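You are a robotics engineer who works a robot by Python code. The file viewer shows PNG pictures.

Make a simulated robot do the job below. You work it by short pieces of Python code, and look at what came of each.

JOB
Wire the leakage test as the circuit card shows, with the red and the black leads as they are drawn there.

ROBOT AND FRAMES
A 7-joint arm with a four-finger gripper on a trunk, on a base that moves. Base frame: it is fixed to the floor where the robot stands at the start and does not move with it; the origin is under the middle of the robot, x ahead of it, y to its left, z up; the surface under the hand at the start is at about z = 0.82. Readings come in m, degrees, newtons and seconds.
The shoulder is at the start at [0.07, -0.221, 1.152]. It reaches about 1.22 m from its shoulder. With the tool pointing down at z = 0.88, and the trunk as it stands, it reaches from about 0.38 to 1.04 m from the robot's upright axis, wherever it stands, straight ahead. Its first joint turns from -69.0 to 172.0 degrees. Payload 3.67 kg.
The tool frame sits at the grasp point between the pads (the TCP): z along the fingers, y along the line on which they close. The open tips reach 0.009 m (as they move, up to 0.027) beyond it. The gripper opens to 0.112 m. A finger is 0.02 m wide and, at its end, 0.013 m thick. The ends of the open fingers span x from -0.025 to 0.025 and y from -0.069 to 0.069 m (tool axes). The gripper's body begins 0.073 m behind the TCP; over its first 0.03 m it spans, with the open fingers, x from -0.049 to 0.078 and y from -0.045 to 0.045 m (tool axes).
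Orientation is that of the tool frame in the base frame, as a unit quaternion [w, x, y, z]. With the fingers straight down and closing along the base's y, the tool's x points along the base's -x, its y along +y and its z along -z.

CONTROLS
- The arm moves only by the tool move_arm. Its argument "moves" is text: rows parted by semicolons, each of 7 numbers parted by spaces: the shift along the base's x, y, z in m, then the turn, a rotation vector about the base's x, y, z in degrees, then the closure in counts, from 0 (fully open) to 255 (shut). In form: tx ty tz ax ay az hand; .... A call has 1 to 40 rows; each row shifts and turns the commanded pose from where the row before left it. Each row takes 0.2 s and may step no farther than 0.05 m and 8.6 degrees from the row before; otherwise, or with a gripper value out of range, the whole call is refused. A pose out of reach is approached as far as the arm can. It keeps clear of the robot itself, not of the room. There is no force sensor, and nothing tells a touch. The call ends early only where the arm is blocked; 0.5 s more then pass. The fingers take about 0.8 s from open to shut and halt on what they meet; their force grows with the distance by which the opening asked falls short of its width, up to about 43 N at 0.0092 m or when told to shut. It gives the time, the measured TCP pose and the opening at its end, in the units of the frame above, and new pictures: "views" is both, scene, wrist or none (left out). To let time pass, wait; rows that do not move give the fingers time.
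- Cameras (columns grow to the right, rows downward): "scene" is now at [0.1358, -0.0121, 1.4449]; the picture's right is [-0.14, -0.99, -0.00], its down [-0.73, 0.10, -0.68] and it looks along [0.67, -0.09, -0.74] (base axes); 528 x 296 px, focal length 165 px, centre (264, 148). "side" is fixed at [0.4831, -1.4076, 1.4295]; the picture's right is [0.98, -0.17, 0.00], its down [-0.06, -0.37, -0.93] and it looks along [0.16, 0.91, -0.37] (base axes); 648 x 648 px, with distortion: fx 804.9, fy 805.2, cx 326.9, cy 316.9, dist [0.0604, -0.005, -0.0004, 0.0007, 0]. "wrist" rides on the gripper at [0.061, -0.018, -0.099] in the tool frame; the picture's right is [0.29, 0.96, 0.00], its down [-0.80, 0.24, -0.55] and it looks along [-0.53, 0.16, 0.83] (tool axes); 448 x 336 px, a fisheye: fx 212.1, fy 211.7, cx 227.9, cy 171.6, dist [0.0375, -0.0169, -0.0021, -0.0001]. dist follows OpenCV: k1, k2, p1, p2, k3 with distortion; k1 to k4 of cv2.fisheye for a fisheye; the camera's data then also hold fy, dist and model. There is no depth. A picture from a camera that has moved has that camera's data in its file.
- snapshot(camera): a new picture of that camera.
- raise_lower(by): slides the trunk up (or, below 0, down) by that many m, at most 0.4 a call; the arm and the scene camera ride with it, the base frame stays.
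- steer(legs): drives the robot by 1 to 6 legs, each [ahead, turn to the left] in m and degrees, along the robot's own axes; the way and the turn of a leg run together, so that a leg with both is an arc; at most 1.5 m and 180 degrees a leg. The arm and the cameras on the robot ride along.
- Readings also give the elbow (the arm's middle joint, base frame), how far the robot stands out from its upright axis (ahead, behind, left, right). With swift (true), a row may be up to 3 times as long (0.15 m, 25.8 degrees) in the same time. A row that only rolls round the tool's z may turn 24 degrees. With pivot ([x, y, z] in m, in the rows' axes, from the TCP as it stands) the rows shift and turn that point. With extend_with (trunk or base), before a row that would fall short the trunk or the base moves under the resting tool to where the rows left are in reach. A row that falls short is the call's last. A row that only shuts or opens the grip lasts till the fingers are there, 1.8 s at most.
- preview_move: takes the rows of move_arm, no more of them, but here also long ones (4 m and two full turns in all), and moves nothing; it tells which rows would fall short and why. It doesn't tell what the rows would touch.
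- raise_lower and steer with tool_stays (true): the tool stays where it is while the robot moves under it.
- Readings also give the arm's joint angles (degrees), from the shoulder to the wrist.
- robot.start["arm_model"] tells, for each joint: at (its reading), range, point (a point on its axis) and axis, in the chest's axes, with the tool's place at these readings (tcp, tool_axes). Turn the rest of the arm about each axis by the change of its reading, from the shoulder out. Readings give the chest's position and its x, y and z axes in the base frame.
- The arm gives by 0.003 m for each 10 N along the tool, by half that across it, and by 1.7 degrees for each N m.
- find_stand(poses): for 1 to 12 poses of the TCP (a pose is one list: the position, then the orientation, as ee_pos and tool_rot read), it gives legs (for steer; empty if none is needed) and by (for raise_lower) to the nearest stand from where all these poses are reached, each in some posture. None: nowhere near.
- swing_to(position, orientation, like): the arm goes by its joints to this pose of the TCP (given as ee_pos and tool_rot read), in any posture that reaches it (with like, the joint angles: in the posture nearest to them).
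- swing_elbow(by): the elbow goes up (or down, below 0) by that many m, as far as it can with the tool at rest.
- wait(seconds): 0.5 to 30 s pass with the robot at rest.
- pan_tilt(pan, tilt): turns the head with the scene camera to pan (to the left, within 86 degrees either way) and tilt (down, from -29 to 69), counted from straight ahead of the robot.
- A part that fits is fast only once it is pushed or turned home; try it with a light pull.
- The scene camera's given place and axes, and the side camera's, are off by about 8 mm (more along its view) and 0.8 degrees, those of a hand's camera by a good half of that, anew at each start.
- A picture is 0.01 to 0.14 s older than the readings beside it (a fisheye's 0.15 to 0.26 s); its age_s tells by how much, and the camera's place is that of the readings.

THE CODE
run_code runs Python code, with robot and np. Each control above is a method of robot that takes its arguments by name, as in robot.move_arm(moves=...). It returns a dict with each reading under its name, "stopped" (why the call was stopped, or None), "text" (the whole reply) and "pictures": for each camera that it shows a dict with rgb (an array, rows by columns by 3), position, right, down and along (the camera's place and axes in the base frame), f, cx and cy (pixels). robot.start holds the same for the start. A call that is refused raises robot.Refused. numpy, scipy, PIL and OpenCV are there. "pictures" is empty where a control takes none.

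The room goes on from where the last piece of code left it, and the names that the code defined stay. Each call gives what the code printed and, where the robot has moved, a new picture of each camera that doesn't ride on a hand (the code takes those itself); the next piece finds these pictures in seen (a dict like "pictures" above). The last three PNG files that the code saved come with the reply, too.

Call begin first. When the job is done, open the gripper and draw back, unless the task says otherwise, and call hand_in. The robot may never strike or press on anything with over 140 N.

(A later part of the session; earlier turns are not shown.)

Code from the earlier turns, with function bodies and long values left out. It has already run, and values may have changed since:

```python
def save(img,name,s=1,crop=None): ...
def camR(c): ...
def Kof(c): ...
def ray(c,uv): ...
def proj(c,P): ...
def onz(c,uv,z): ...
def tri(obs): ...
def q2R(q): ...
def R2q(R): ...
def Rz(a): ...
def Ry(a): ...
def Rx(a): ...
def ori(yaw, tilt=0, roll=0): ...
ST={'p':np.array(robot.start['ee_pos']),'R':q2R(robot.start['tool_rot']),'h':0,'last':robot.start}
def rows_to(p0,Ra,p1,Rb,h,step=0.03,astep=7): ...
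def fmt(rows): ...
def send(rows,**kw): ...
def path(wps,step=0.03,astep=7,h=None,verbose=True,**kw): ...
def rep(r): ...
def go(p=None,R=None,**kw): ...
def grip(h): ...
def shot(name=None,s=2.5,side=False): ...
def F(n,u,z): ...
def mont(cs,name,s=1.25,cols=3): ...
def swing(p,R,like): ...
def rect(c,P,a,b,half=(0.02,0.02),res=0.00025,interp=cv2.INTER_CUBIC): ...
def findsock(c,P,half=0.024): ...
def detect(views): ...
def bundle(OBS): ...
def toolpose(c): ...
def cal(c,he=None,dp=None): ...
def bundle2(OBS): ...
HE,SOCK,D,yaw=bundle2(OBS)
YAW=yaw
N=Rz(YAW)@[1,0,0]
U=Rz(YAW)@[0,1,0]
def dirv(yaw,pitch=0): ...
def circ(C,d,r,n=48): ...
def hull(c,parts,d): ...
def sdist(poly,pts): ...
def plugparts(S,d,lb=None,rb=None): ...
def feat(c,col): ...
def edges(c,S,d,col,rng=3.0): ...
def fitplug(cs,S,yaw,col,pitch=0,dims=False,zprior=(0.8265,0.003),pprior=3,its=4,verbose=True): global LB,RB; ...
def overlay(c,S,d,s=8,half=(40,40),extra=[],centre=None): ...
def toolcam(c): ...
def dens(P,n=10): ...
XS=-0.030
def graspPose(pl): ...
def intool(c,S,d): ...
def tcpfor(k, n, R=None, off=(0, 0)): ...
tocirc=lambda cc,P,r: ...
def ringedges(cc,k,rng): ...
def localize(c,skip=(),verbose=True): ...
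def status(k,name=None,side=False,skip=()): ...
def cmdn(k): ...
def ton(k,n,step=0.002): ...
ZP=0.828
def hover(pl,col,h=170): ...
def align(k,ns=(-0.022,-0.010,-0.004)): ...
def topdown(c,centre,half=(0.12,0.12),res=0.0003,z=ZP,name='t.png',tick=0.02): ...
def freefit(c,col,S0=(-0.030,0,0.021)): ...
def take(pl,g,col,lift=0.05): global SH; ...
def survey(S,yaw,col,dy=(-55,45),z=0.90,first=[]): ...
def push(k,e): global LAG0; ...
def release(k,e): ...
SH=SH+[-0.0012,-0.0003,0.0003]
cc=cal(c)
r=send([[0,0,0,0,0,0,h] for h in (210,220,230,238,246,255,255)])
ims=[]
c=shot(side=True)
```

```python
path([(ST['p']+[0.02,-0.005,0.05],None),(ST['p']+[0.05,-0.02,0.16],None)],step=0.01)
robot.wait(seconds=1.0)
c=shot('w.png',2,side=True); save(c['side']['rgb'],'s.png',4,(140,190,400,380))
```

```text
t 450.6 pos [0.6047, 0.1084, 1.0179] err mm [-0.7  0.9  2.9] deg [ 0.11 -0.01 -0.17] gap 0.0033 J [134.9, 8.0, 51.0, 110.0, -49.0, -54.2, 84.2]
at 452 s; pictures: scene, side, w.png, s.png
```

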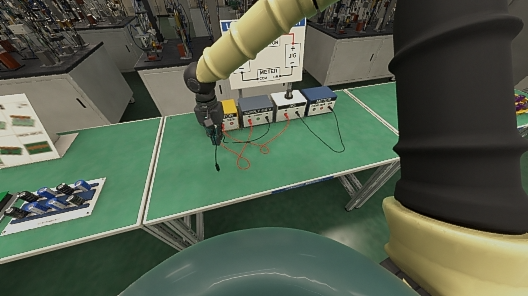

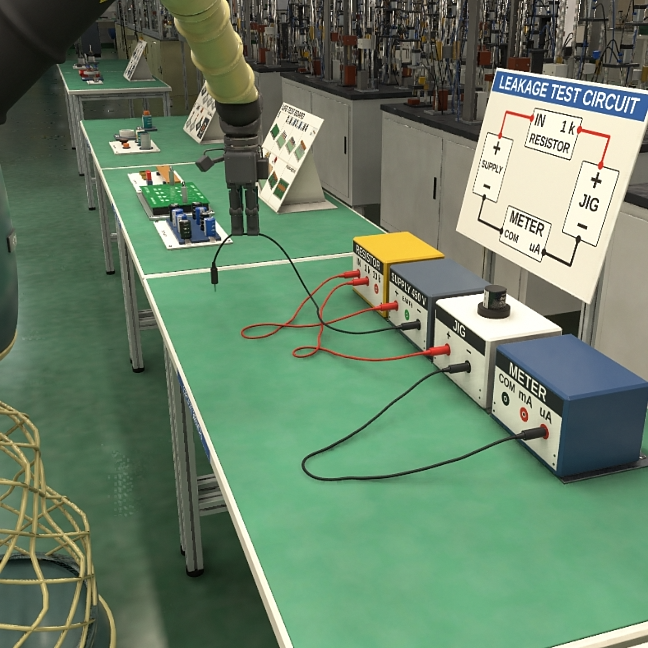

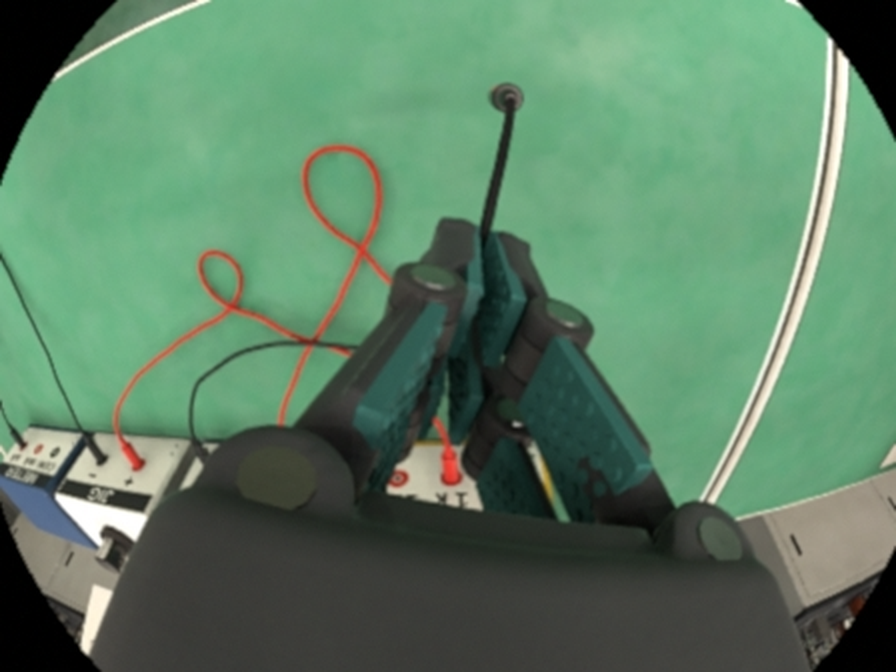

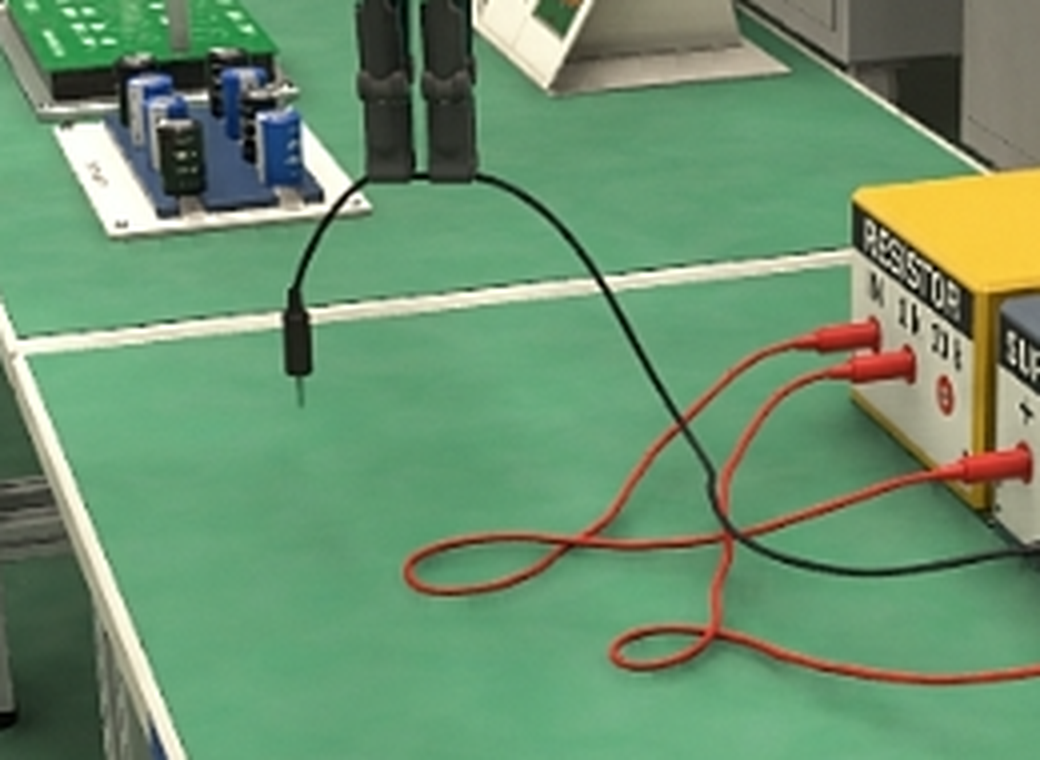

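```python
path([([0.61,-0.08,1.03],ori(30)),([0.60,-0.31,1.0],ori(80))],step=0.015,astep=5)
robot.wait(seconds=1.5)
dd=dirv(80); p0=np.array([0.60,-0.31,0])
path([(p0+[0,0,0.966],None),(p0+0.055*dd+[0,0,0.94],None),(p0+0.105*dd+[0,0,0.895],None),(p0+0.14*dd+[0,0,0.852],None)],step=0.008)
c=shot('w.png',2,side=True); save(c['side']['rgb'],'s.png',4,(200,280,460,480))
```

```text
t 458.6 pos [0.6015, -0.3082, 1.0026] err mm [1.5 1.8 2.6] deg [ 0.1   0.24 -0.39] gap 0.0033 J [136.7, 59.0, 43.0, 122.9, -73.4, -74.6, -27.5]
t 466.3 pos [0.6249, -0.1706, 0.8551] err mm [0.6 1.5 3.1] deg [-0.06  0.25  0.02] gap 0.0033 J [118.8, 40.6, 45.1, 120.2, -82.0, -58.2, -11.3]
at 467 s; pictures: scene, side, w.png, s.png
```

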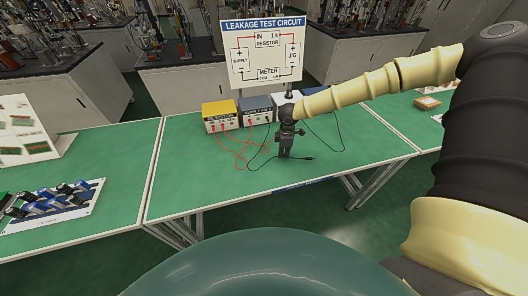

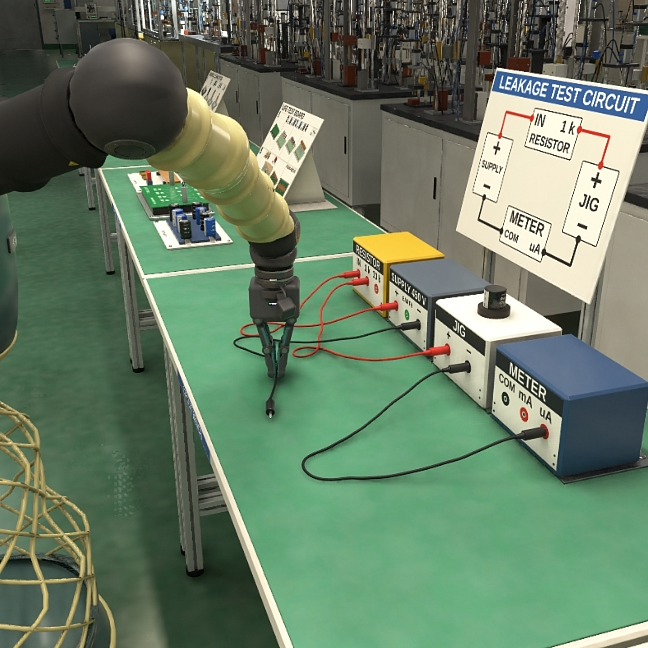

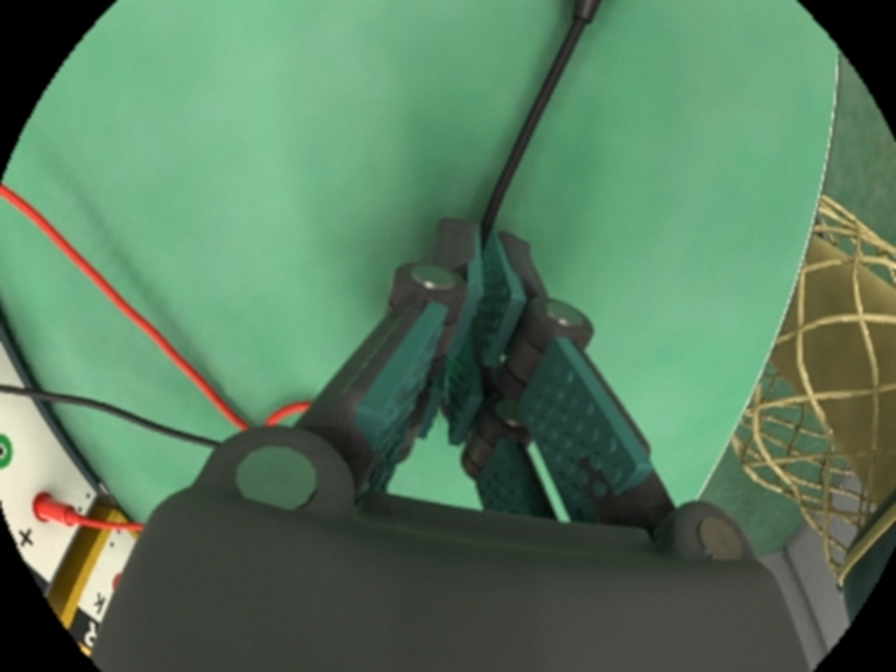

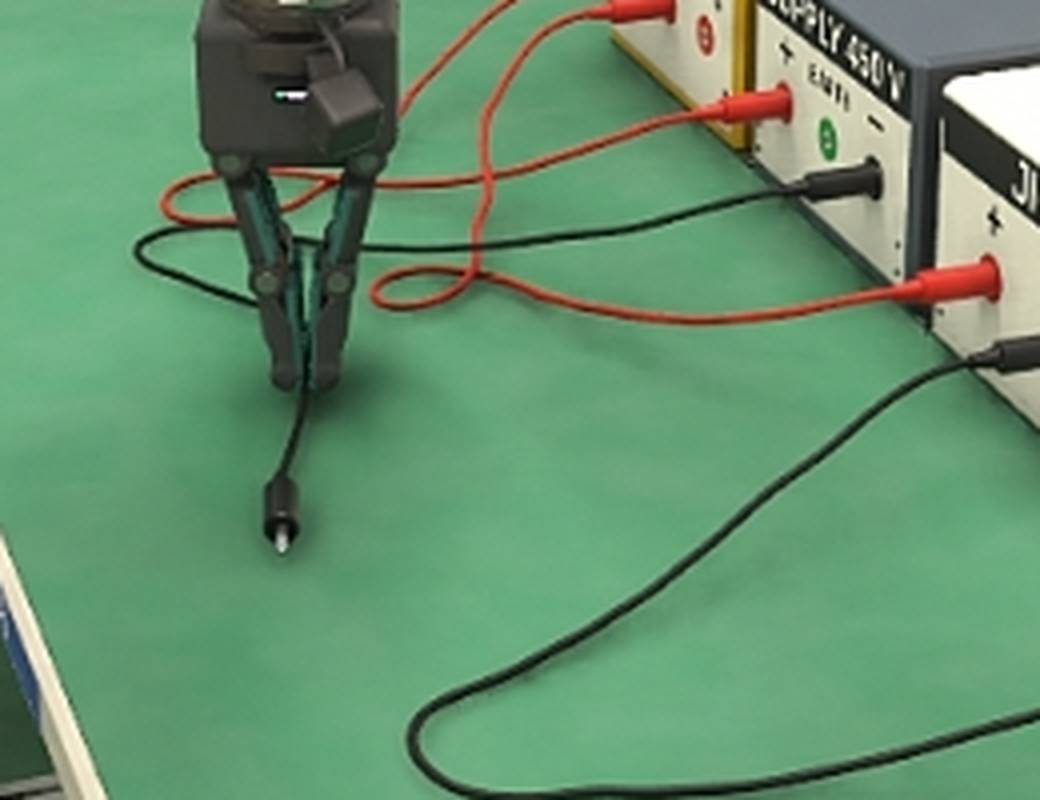

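```python
r=send([[0,0,0,0,0,0,h] for h in (240,225,205,185,170)]); ST['h']=170
go(ST['p']+[0,0,0.08],step=0.012)
ST['p']=ST['p']+[0.0005,0.0012,0.0025]
go([0.62,-0.29,0.95],ori(0),h=90); b=shot('w.png',2); topdown(b,(0.60,-0.28),(0.1,0.1))
```

```text
t 471.0 pos [0.6249, -0.1701, 0.9363] err mm [0.6 2.  4.3] deg [0.12 0.4  0.02] gap 0.0368 J [124.9, 42.3, 47.8, 121.0, -75.0, -63.6, -14.4]
t 473.8 pos [0.6205, -0.2893, 0.9504] err mm [0.5 0.7 0.4] deg [-0.11 -0.23 -0.23] gap 0.0726 J [135.2, 51.6, 35.8, 121.4, -74.2, -63.9, 53.6]
px->x = 0.5000 + u*0.00030 ; y = -0.1800 - v*0.00030
at 474 s; pictures: scene, side, w.png, t.png
```

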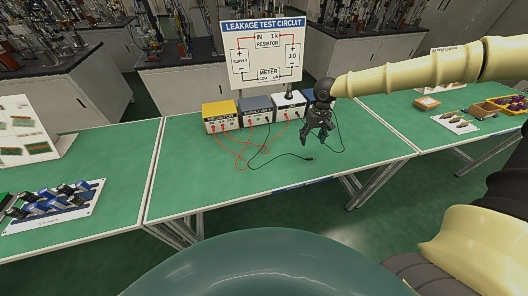

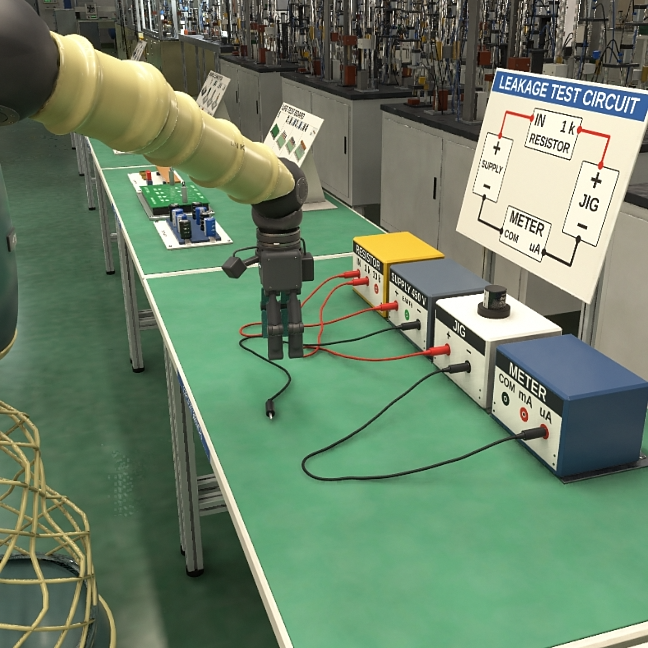

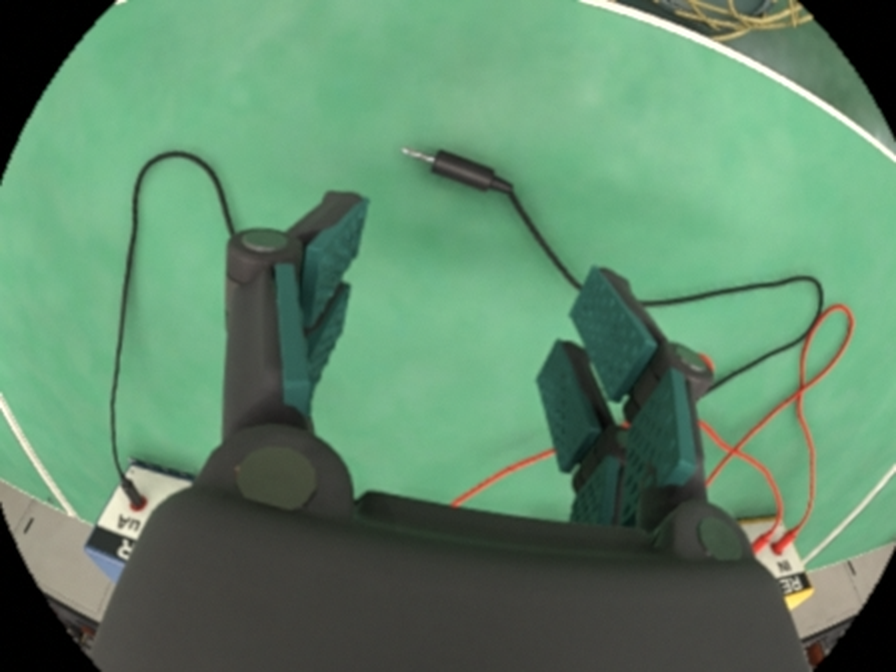

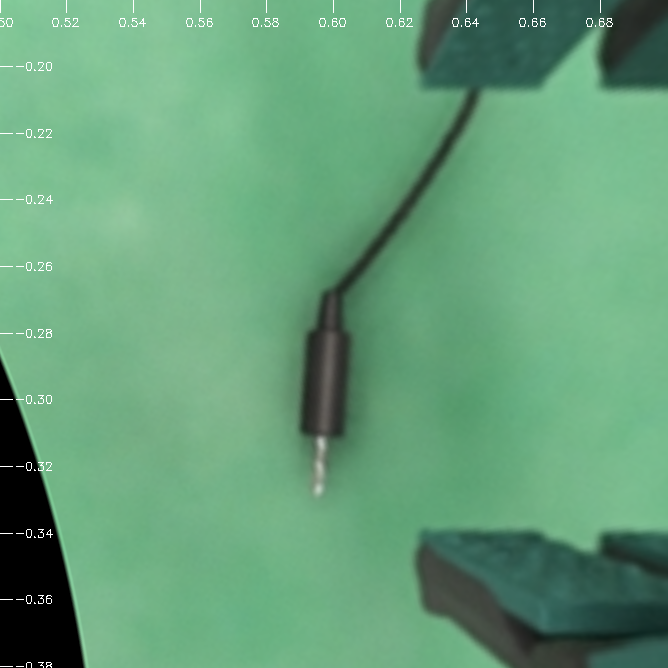

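```python
C2=fitplug([b],[0.5965,-0.3105,ZP],-93,'k',zprior=(ZP,0.0003),pprior=0.5)
pl,g,c=hover(C2,'k',h=172); save(c['rgb'],'w.png',2)
assert abs(g[0][1])<0.005 and abs(g[0][0]-XS)<0.005
take(pl,g,'k')
```

```text
plug S [ 0.5963 -0.3108  0.828 ] yaw -94.1 pitch 0.0 LB 0.0315 RB 0.0068 n [69] rms px 0.15
plug S [ 0.5976 -0.3123  0.8279] yaw -94.2 pitch 0.0 LB 0.0315 RB 0.0067 n [87] rms px 0.11
t 480.2 pos [0.6009, -0.2817, 0.8622] err mm [1.1 0.7 1. ] deg [ 0.08 -0.08  0.01] gap 0.037 J [134.3, 42.7, 23.4, 123.6, -76.9, -47.5, 151.2]
plug S [ 0.5976 -0.3109  0.8279] yaw -94.2 pitch 0.0 LB 0.0315 RB 0.0067 n [79] rms px 0.16
in tool (array([-0.0295, -0.0012,  0.0344]), array([-1.    ,  0.0014, -0.0008]))
plug S [ 0.5978 -0.3112  0.8279] yaw -94.1 pitch 0.0 LB 0.0315 RB 0.0067 n [83] rms px 0.24
in tool (array([-0.031,  0.   ,  0.021]), array([-1.    ,  0.0006, -0.0013])) free [-33.7813   0.6308  24.9805] [ 0.6    -0.2803  0.8489]
t 484.4 pos [0.5998, -0.2811, 0.8492] err mm [0.9 0.7 1.2] deg [0.25 0.07 0.01] gap 0.0132 J [133.0, 42.0, 22.9, 123.5, -77.9, -46.0, 152.0]
SH [-30.9944   0.3     20.9847]
t 486.2 pos [0.6006, -0.2817, 0.8999] err mm [1.7 0.1 1.9] deg [0.25 0.07 0.01] gap 0.0132 J [138.1, 43.6, 24.0, 124.1, -73.3, -50.4, 148.8]
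at 487 s; pictures: scene, side, w.png, w2.png, z.png
```

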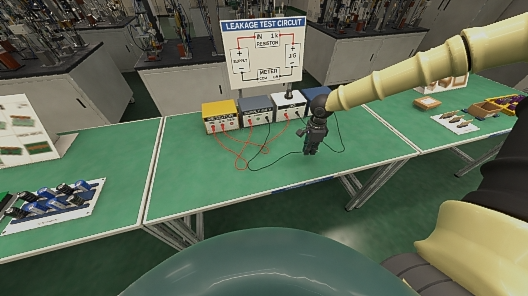

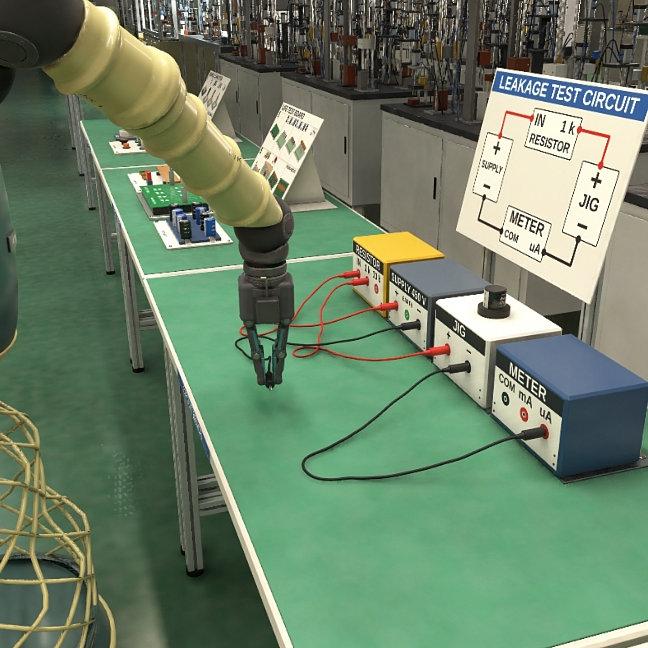

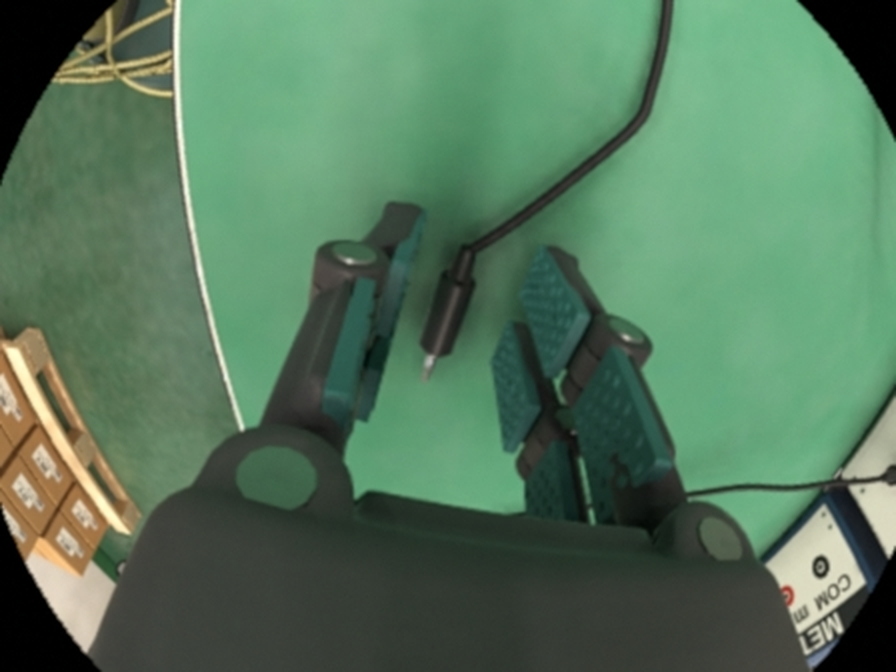

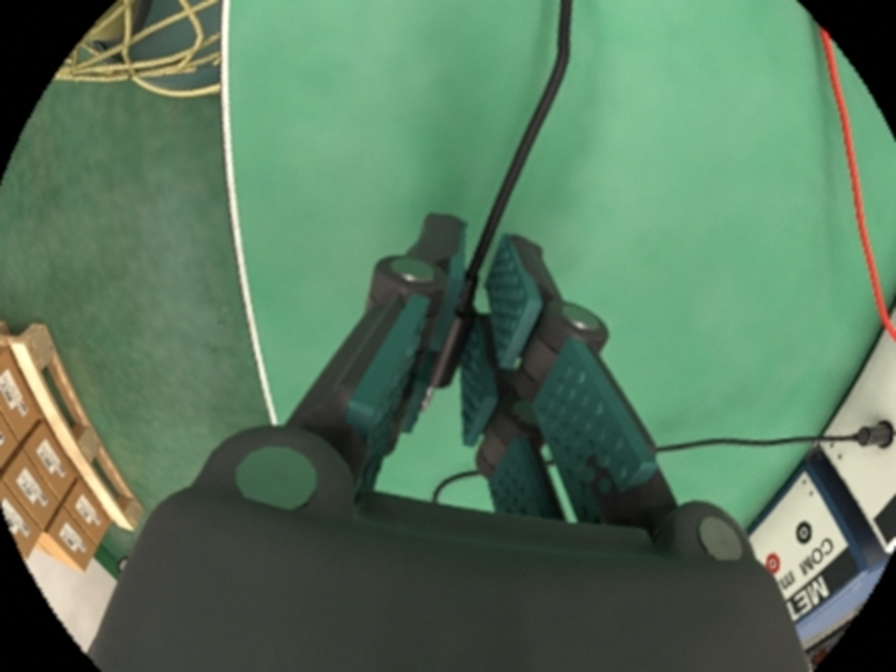

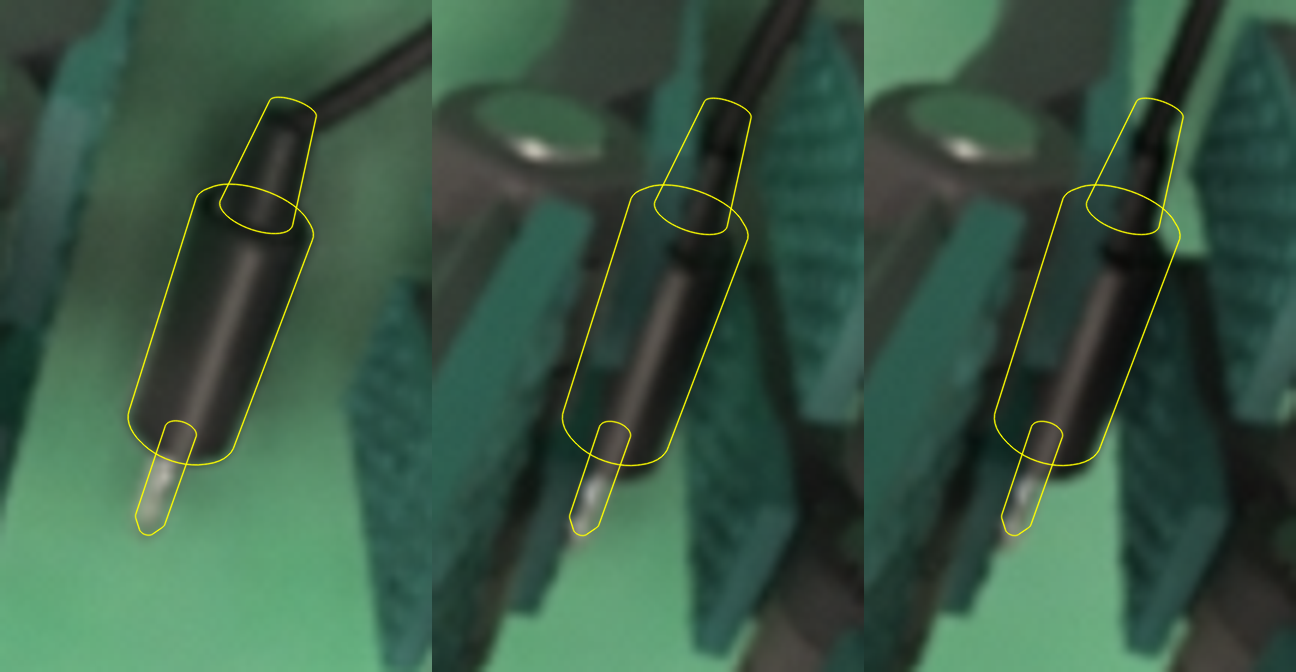

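```python
SH=SH+[-0.0028,0,0.0007]
path([([0.62,-0.30,0.97],ori(-85)),([0.74,-0.42,0.98],ori(-30)),(tcpfor('COM',-0.04)+[0,0,0.04],ori(YAW))],step=0.02,astep=6)
e=align('COM')
```

```text
t 491.5 pos [0.8411, -0.4363, 0.9373] err mm [ 1.  -1.2  0.7] deg [ 0.24 -0.1  -0.45] gap 0.0132 J [119.5, 46.6, 42.5, 82.5, -65.4, -69.2, 15.0]
loc {'Jp': 25, 'COM': 33, 'mA': 10, 'uA': 32} dp nuz [-0.19  0.08 -0.6 ] sd [0.15 0.15 0.18] rms 0.26 dr 0.05
tip nuz mm [-27.62  -0.35   1.17] cmd [-30.   0.   0.] axis yaw/pitch [-0.3  -0.08] gap 0.0132
loc {'Jp': 22, 'COM': 29, 'mA': 17, 'uA': 30} dp nuz [ 1.06 -1.21  0.56] sd [0.15 0.16 0.19] rms 0.22 dr 0.02
tip nuz mm [-21.7    0.55   0.84] cmd [-24.38   0.28  -0.94] axis yaw/pitch [-0.28 -0.1 ] gap 0.0132
loc {'Jp': 24, 'COM': 28, 'mA': 25, 'uA': 31} dp nuz [ 0.03 -0.66  0.05] sd [0.13 0.13 0.16] rms 0.24 dr 0.06
tip nuz mm [-10.84  -0.38  -0.45] cmd [-12.68  -0.16  -1.61] axis yaw/pitch [-0.27 -0.08] gap 0.0132
loc {'Jp': 24, 'Jm': 12, 'COM': 24, 'mA': 30, 'uA': 32} dp nuz [ 0.1  -0.31  0.61] sd [0.11 0.12 0.15] rms 0.39 dr 0.07
tip nuz mm [-3.6   0.1   0.05] cmd [-5.85  0.14 -1.24] axis yaw/pitch [-0.32 -0.05] gap 0.0132
at 498 s; pictures: scene, side, w.png, z.png
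```

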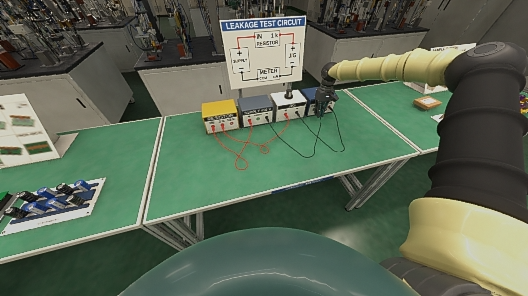

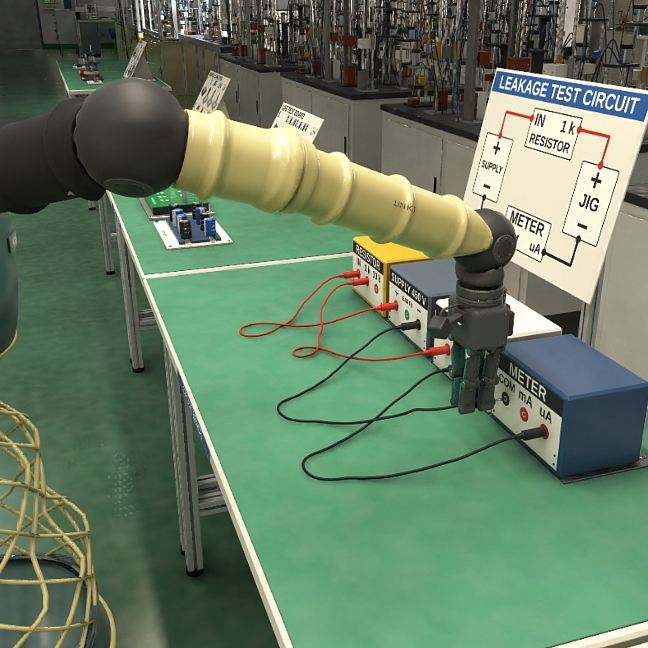

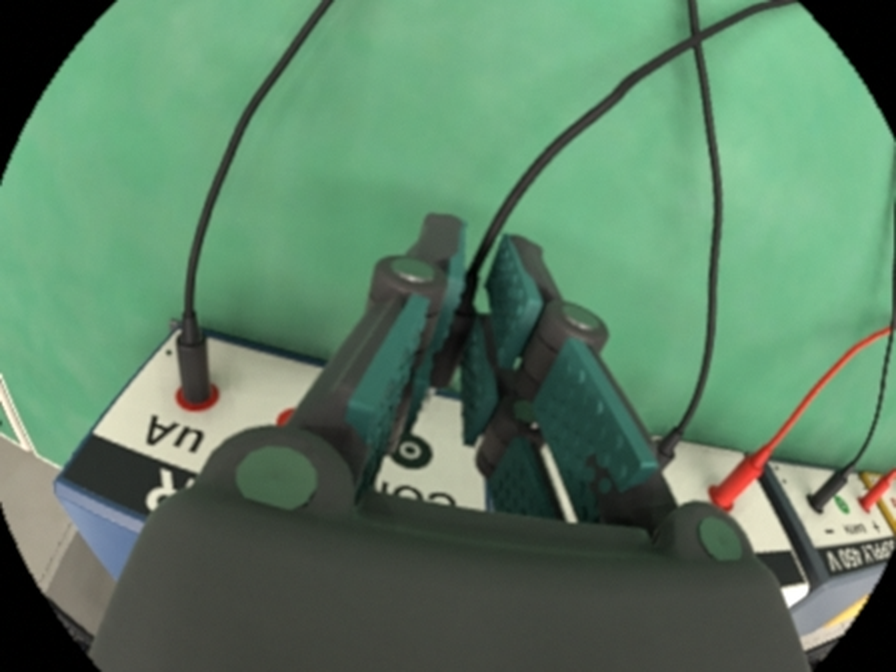

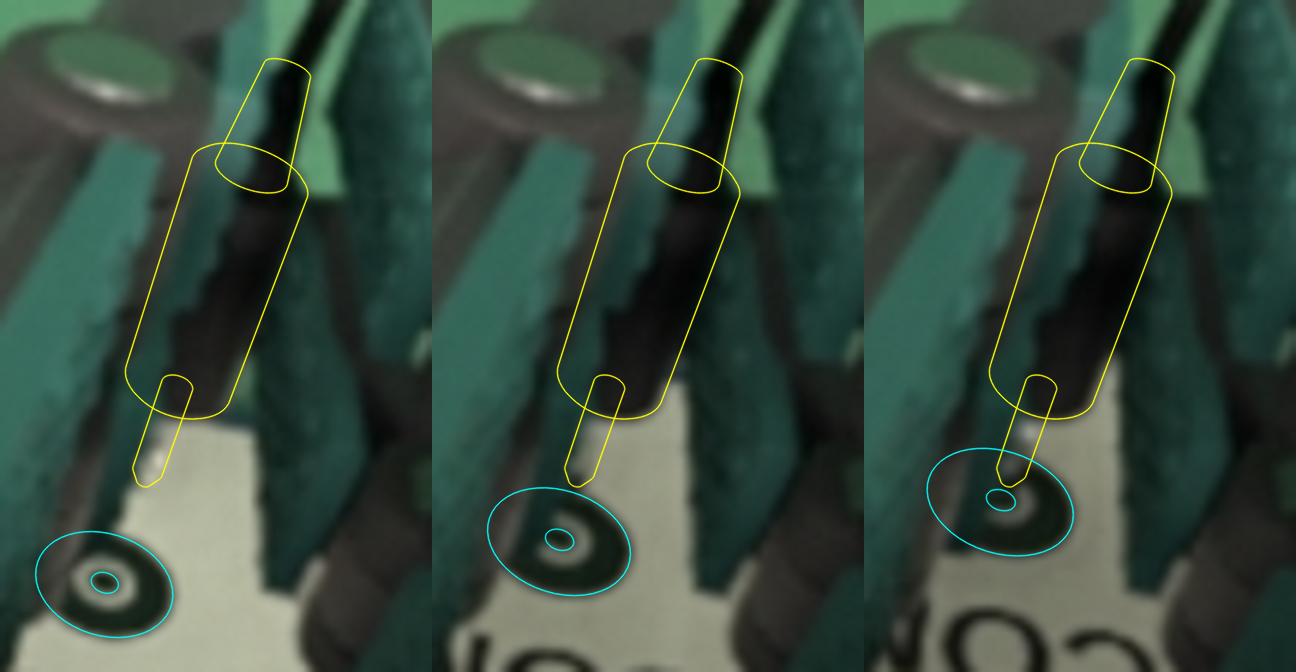

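```python
e=push('COM',e)
if e[0]>0.015: release('COM',e)
```

```text
loc {'Jp': 24, 'Jm': 17, 'COM': 25, 'mA': 31, 'uA': 32} dp nuz [ 0.44 -0.28 -0.  ] sd [0.11 0.11 0.14] rms 0.43 dr 0.08
tip nuz mm [ 0.6  -0.49 -0.5 ] cmd [-1.24  0.08 -1.28] axis yaw/pitch [-0.25 -0.06] gap 0.0132
loc {'Jp': 23, 'Jm': 18, 'COM': 21, 'mA': 34, 'uA': 31} dp nuz [ 0.17  0.13 -0.38] sd [0.1  0.11 0.14] rms 0.37 dr 0.10
tip nuz mm [ 3.19  0.19 -0.07] cmd [ 1.76  0.08 -1.28] axis yaw/pitch [-0.08 -0.05] gap 0.0132
loc {'Jp': 25, 'Jm': 21, 'COM': 20, 'mA': 36, 'uA': 32} dp nuz [-0.43 -1.41 -0.68] sd [0.1  0.11 0.13] rms 0.39 dr 0.08
tip nuz mm [ 4.95  0.15 -0.06] cmd [ 4.76  0.08 -1.28] axis yaw/pitch [-0.13 -0.04] gap 0.0132
loc {'Jp': 21, 'Jm': 30, 'COM': 17, 'mA': 39, 'uA': 33} dp nuz [ 0.14 -0.96 -1.34] sd [0.09 0.1  0.12] rms 0.58 dr 0.09
tip nuz mm [ 8.96  0.06 -0.2 ] cmd [ 7.76  0.08 -1.28] axis yaw/pitch [-0.14 -0.03] gap 0.0132
loc {'Jp': 21, 'Jm': 37, 'mA': 40, 'uA': 32} dp nuz [ 0.19 -0.19  0.45] sd [0.09 0.12 0.12] rms 0.4 dr 0.09
tip nuz mm [10.5   0.1  -0.19] cmd [10.76  0.08 -1.28] axis yaw/pitch [-0.17 -0.01] gap 0.0132
loc {'Jp': 22, 'Jm': 38, 'mA': 42, 'uA': 28} dp nuz [-0.16  0.63 -0.56] sd [0.09 0.13 0.12] rms 0.39 dr 0.07
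tip nuz mm [12.25  0.1  -0.12] cmd [13.76  0.08 -1.28] axis yaw/pitch [-0.24 -0.29] gap 0.0132
loc {'Jp': 25, 'Jm': 38, 'mA': 48, 'uA': 32} dp nuz [-0.22 -0.25 -0.17] sd [0.08 0.11 0.12] rms 0.34 dr 0.08
tip nuz mm [16.59  0.07 -0.18] cmd [16.76  0.08 -1.28] axis yaw/pitch [-0.22 -0.21] gap 0.0132
loc {'Jp': 24, 'Jm': 38, 'mA': 48, 'uA': 32} dp nuz [-0.23 -0.18 -0.22] sd [0.08 0.11 0.12] rms 0.35 dr 0.10
tip nuz mm [16.61  0.08 -0.17] cmd [19.76  0.08 -1.28] axis yaw/pitch [-0.26 -0.3 ] gap 0.0132
loc {'Jp': 24, 'Jm': 38, 'mA': 48, 'uA': 32} dp nuz [-0.16  0.01 -0.55] sd [0.08 0.1  0.12] rms 0.37 dr 0.12
tip nuz mm [16.54  0.12 -0.08] cmd [12.86  0.08 -1.28] axis yaw/pitch [-0.04  0.01] gap 0.0127
loc {'Jp': 19, 'Jm': 38, 'mA': 48, 'uA': 32} dp nuz [-0.02 -0.98 -0.1 ] sd [0.08 0.1  0.12] rms 0.36 dr 0.11
tip nuz mm [16.55  0.11 -0.12] cmd [18.36  0.08 -1.28] axis yaw/pitch [-0.02 -0.38] gap 0.0127
t 513.3 pos [0.8959, -0.4275, 0.8965] err mm [ 1.5 -0.3  1.2] deg [ 0.01 -0.11 -0.1 ] gap 0.0305 J [112.2, 41.2, 44.7, 72.3, -63.2, -67.8, 11.0]
loc {'Jp': 21, 'Jm': 30, 'COM': 24, 'mA': 23, 'uA': 33} dp nuz [ 0.13 -0.05 -0.1 ] sd [0.08 0.09 0.11] rms 0.56 dr 0.15
loc {'COM': 39, 'uA': 22} dp nuz [ 0.51 -0.3   0.13] sd [0.26 0.19 0.36] rms 0.49 dr 0.10
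at 517 s; pictures: scene, side, z.png, z2.png
```

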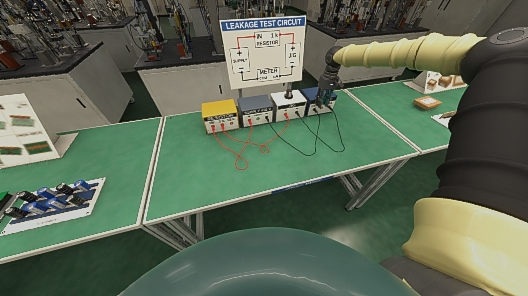

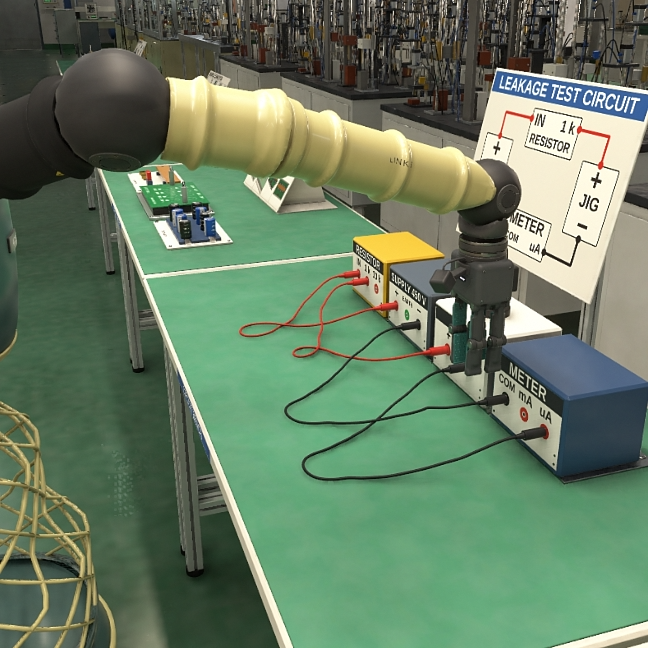

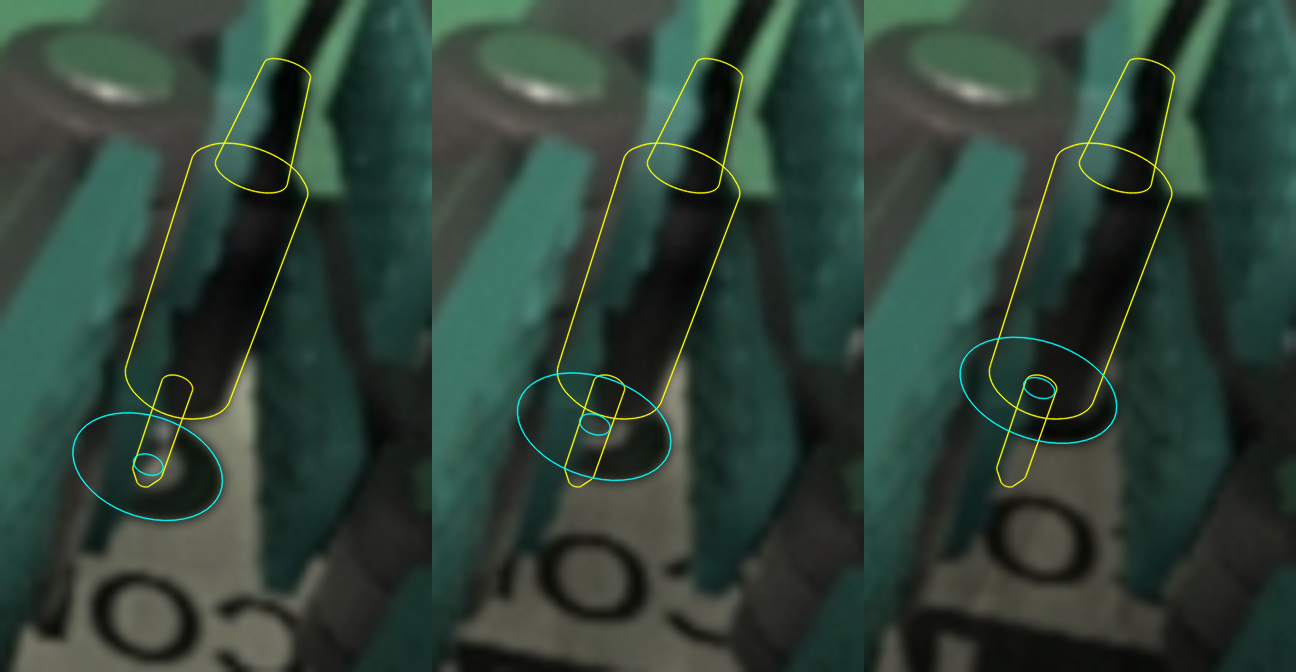

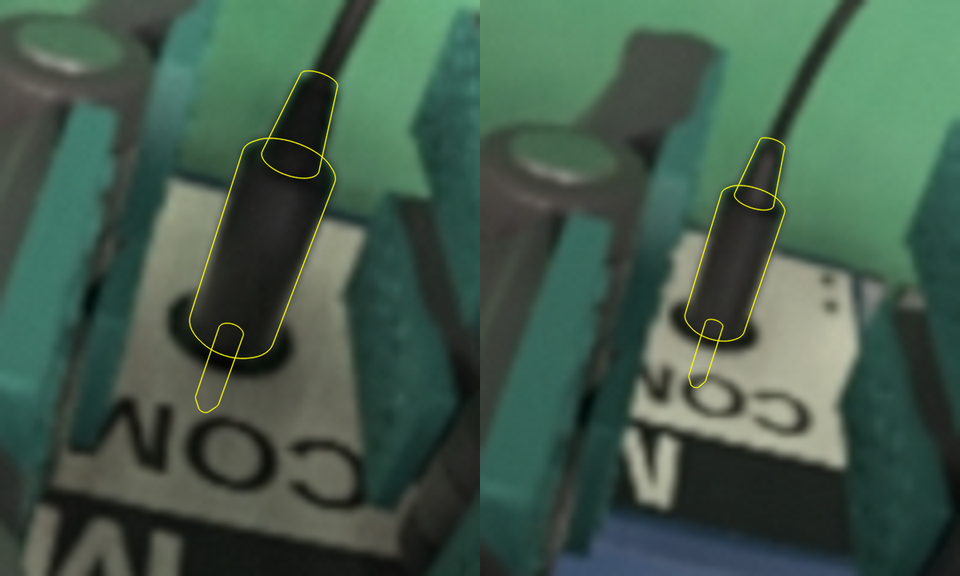

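```python
ims=[]
go(ST['p']-0.015*N+[0,0,0.025],h=0,verbose=False)
for ks in (('uA','COM'),('Jm','Jp'),('Sm','Sp'),('R1k','RIN')):
    m=(SOCK[ks[0]]+SOCK[ks[1]])/2; p=m-0.065*N+0.005*U; p[2]=0.985
    go(p,ori(YAW),verbose=False); c=shot(); cc=localize(c)
    for k in ks: ims.append(overlay(cc,SOCK[k],N,7,(22,34)))
mont(ims,'z.png',1,4)
path([([0.66,0.02,1.10],None),([0.60,-0.10,1.22],ori(0))])
robot.wait(seconds=3)
c=shot('w.png',2.2,side=True); save(c['side']['rgb'],'s.png',2.8,(220,60,648,500))
```

```text
loc {'COM': 38, 'mA': 21, 'uA': 19} dp nuz [ 0.88 -0.14 -0.4 ] sd [0.33 0.22 0.47] rms 0.37 dr -0.09
loc {'Sm': 21, 'Jp': 22, 'Jm': 38} dp nuz [-0.24 -0.61 -0.29] sd [0.27 0.22 0.38] rms 0.45 dr 0.04
loc {'R10k': 13, 'Sp': 20, 'SE': 33, 'Sm': 38} dp nuz [ 0.38 -0.38 -0.24] sd [0.28 0.22 0.38] rms 0.4 dr -0.00
loc {'RIN': 17, 'R1k': 19, 'R10k': 15} dp nuz [ 0.08 -0.22  0.48] sd [0.35 0.21 0.51] rms 0.22 dr -0.14
t 531.4 pos [0.6012, -0.1007, 1.2201] err mm [ 1.2 -0.7  0.1] deg [ 0.    0.   -0.23] gap 0.1119 J [146.2, 35.0, 55.5, 112.4, -47.9, -79.2, 59.3]
at 535 s; pictures: scene, side, z.png, w.png, s.png
```

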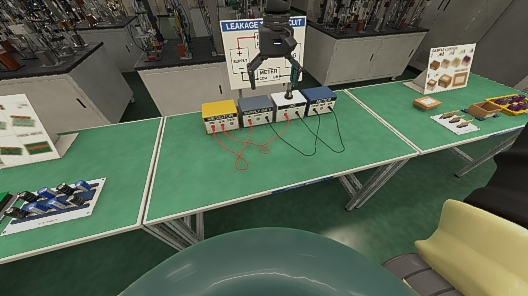

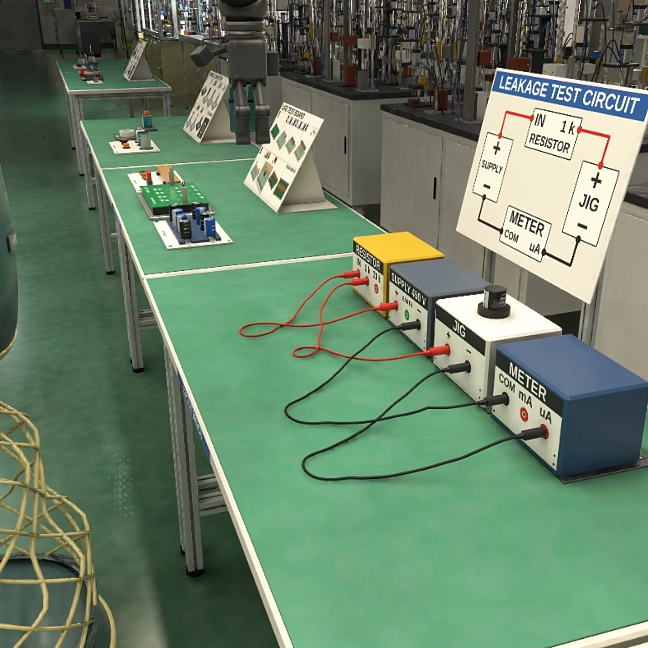

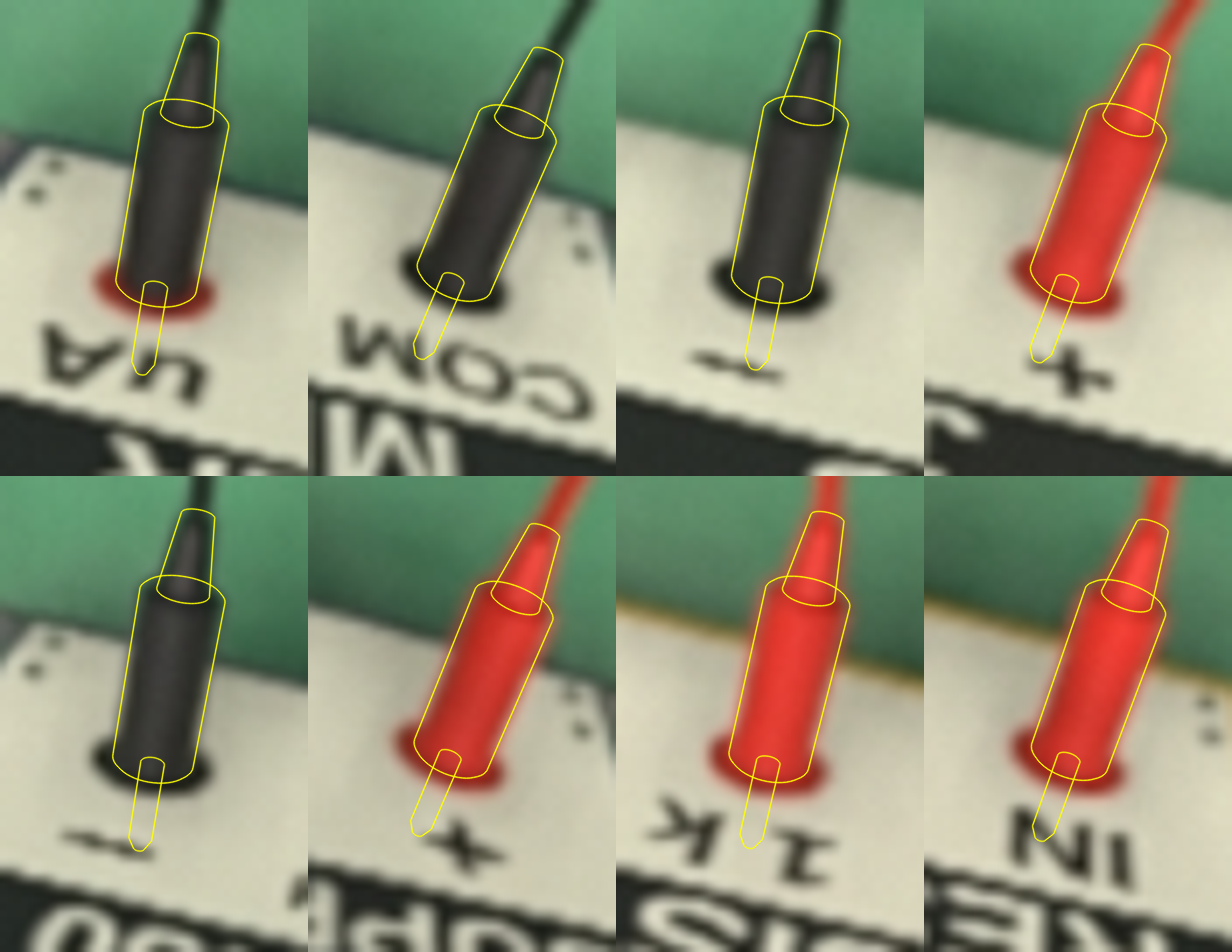

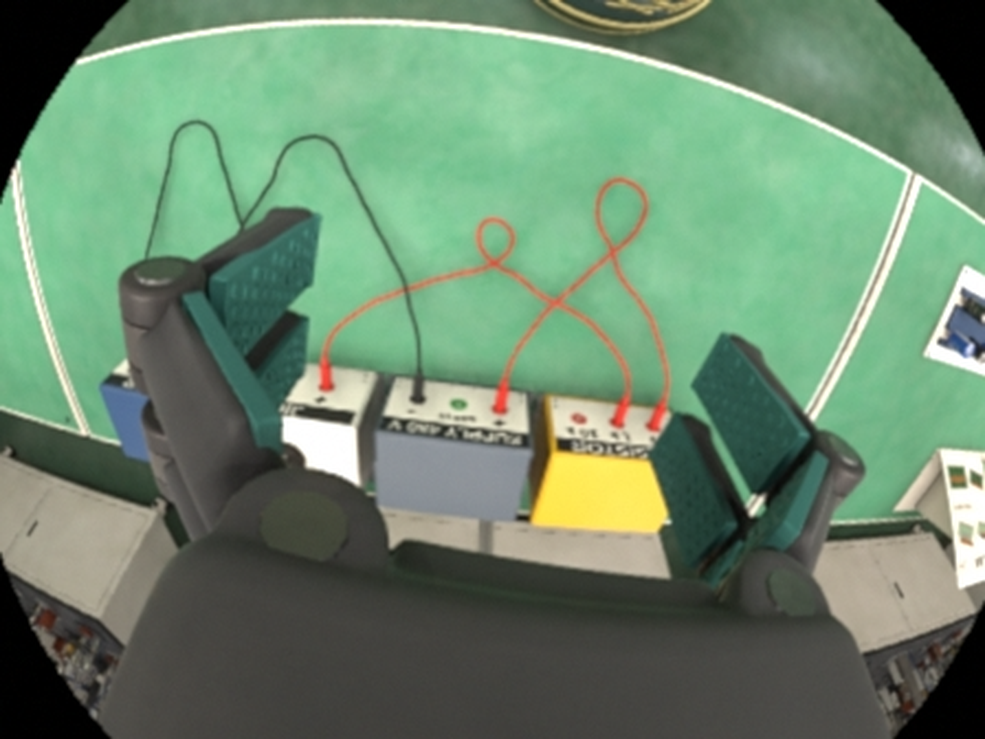

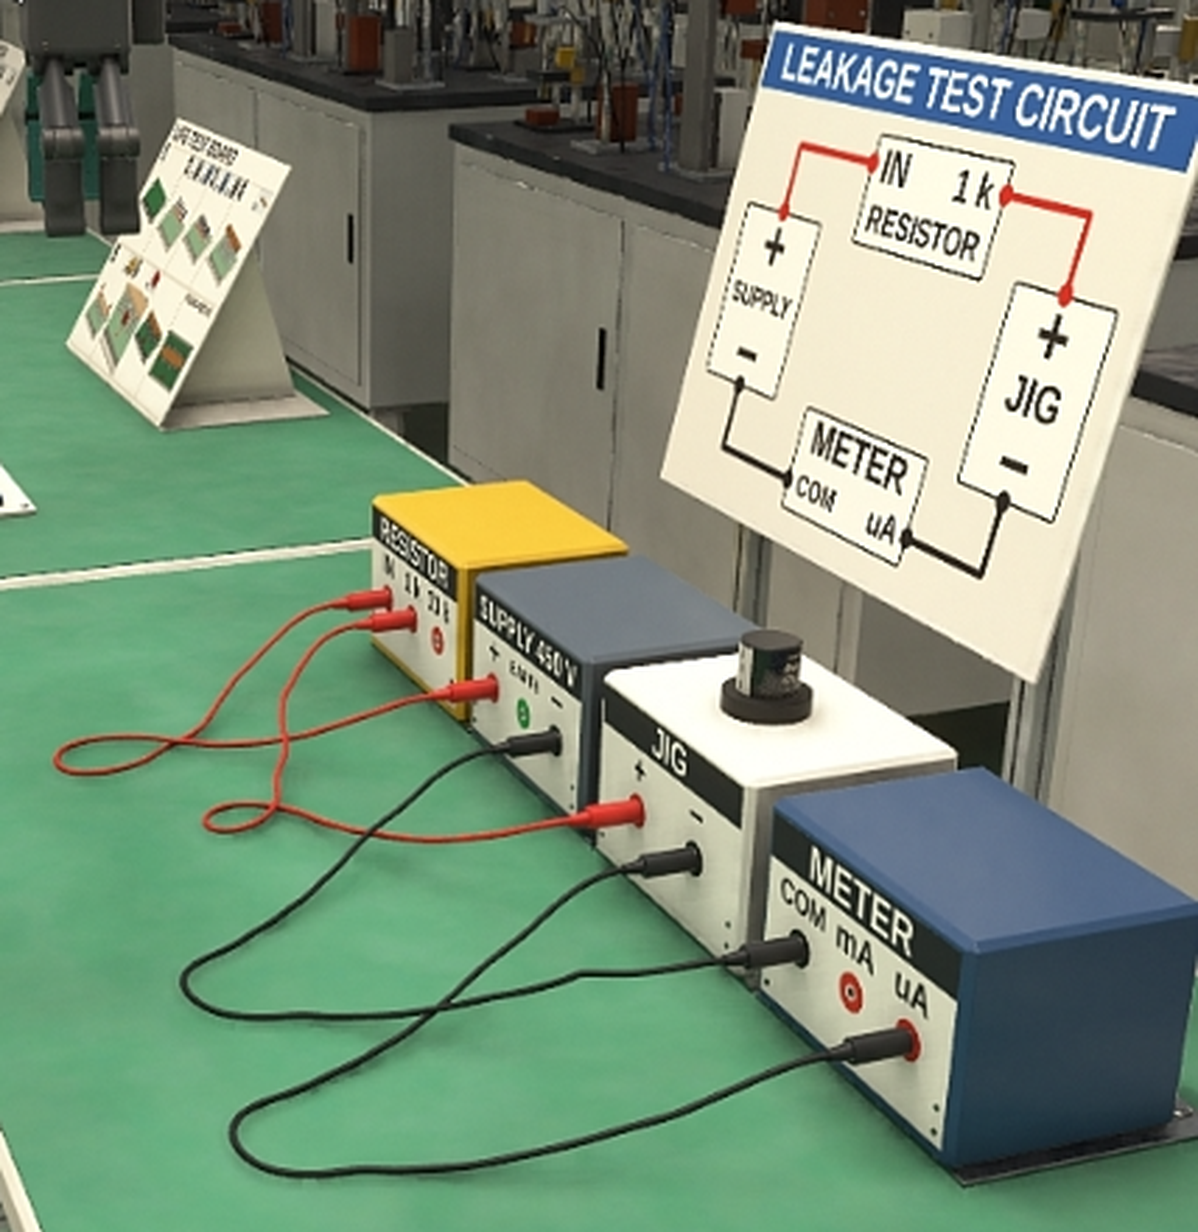

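Request:
hand_in()

```text
Handed in.
```

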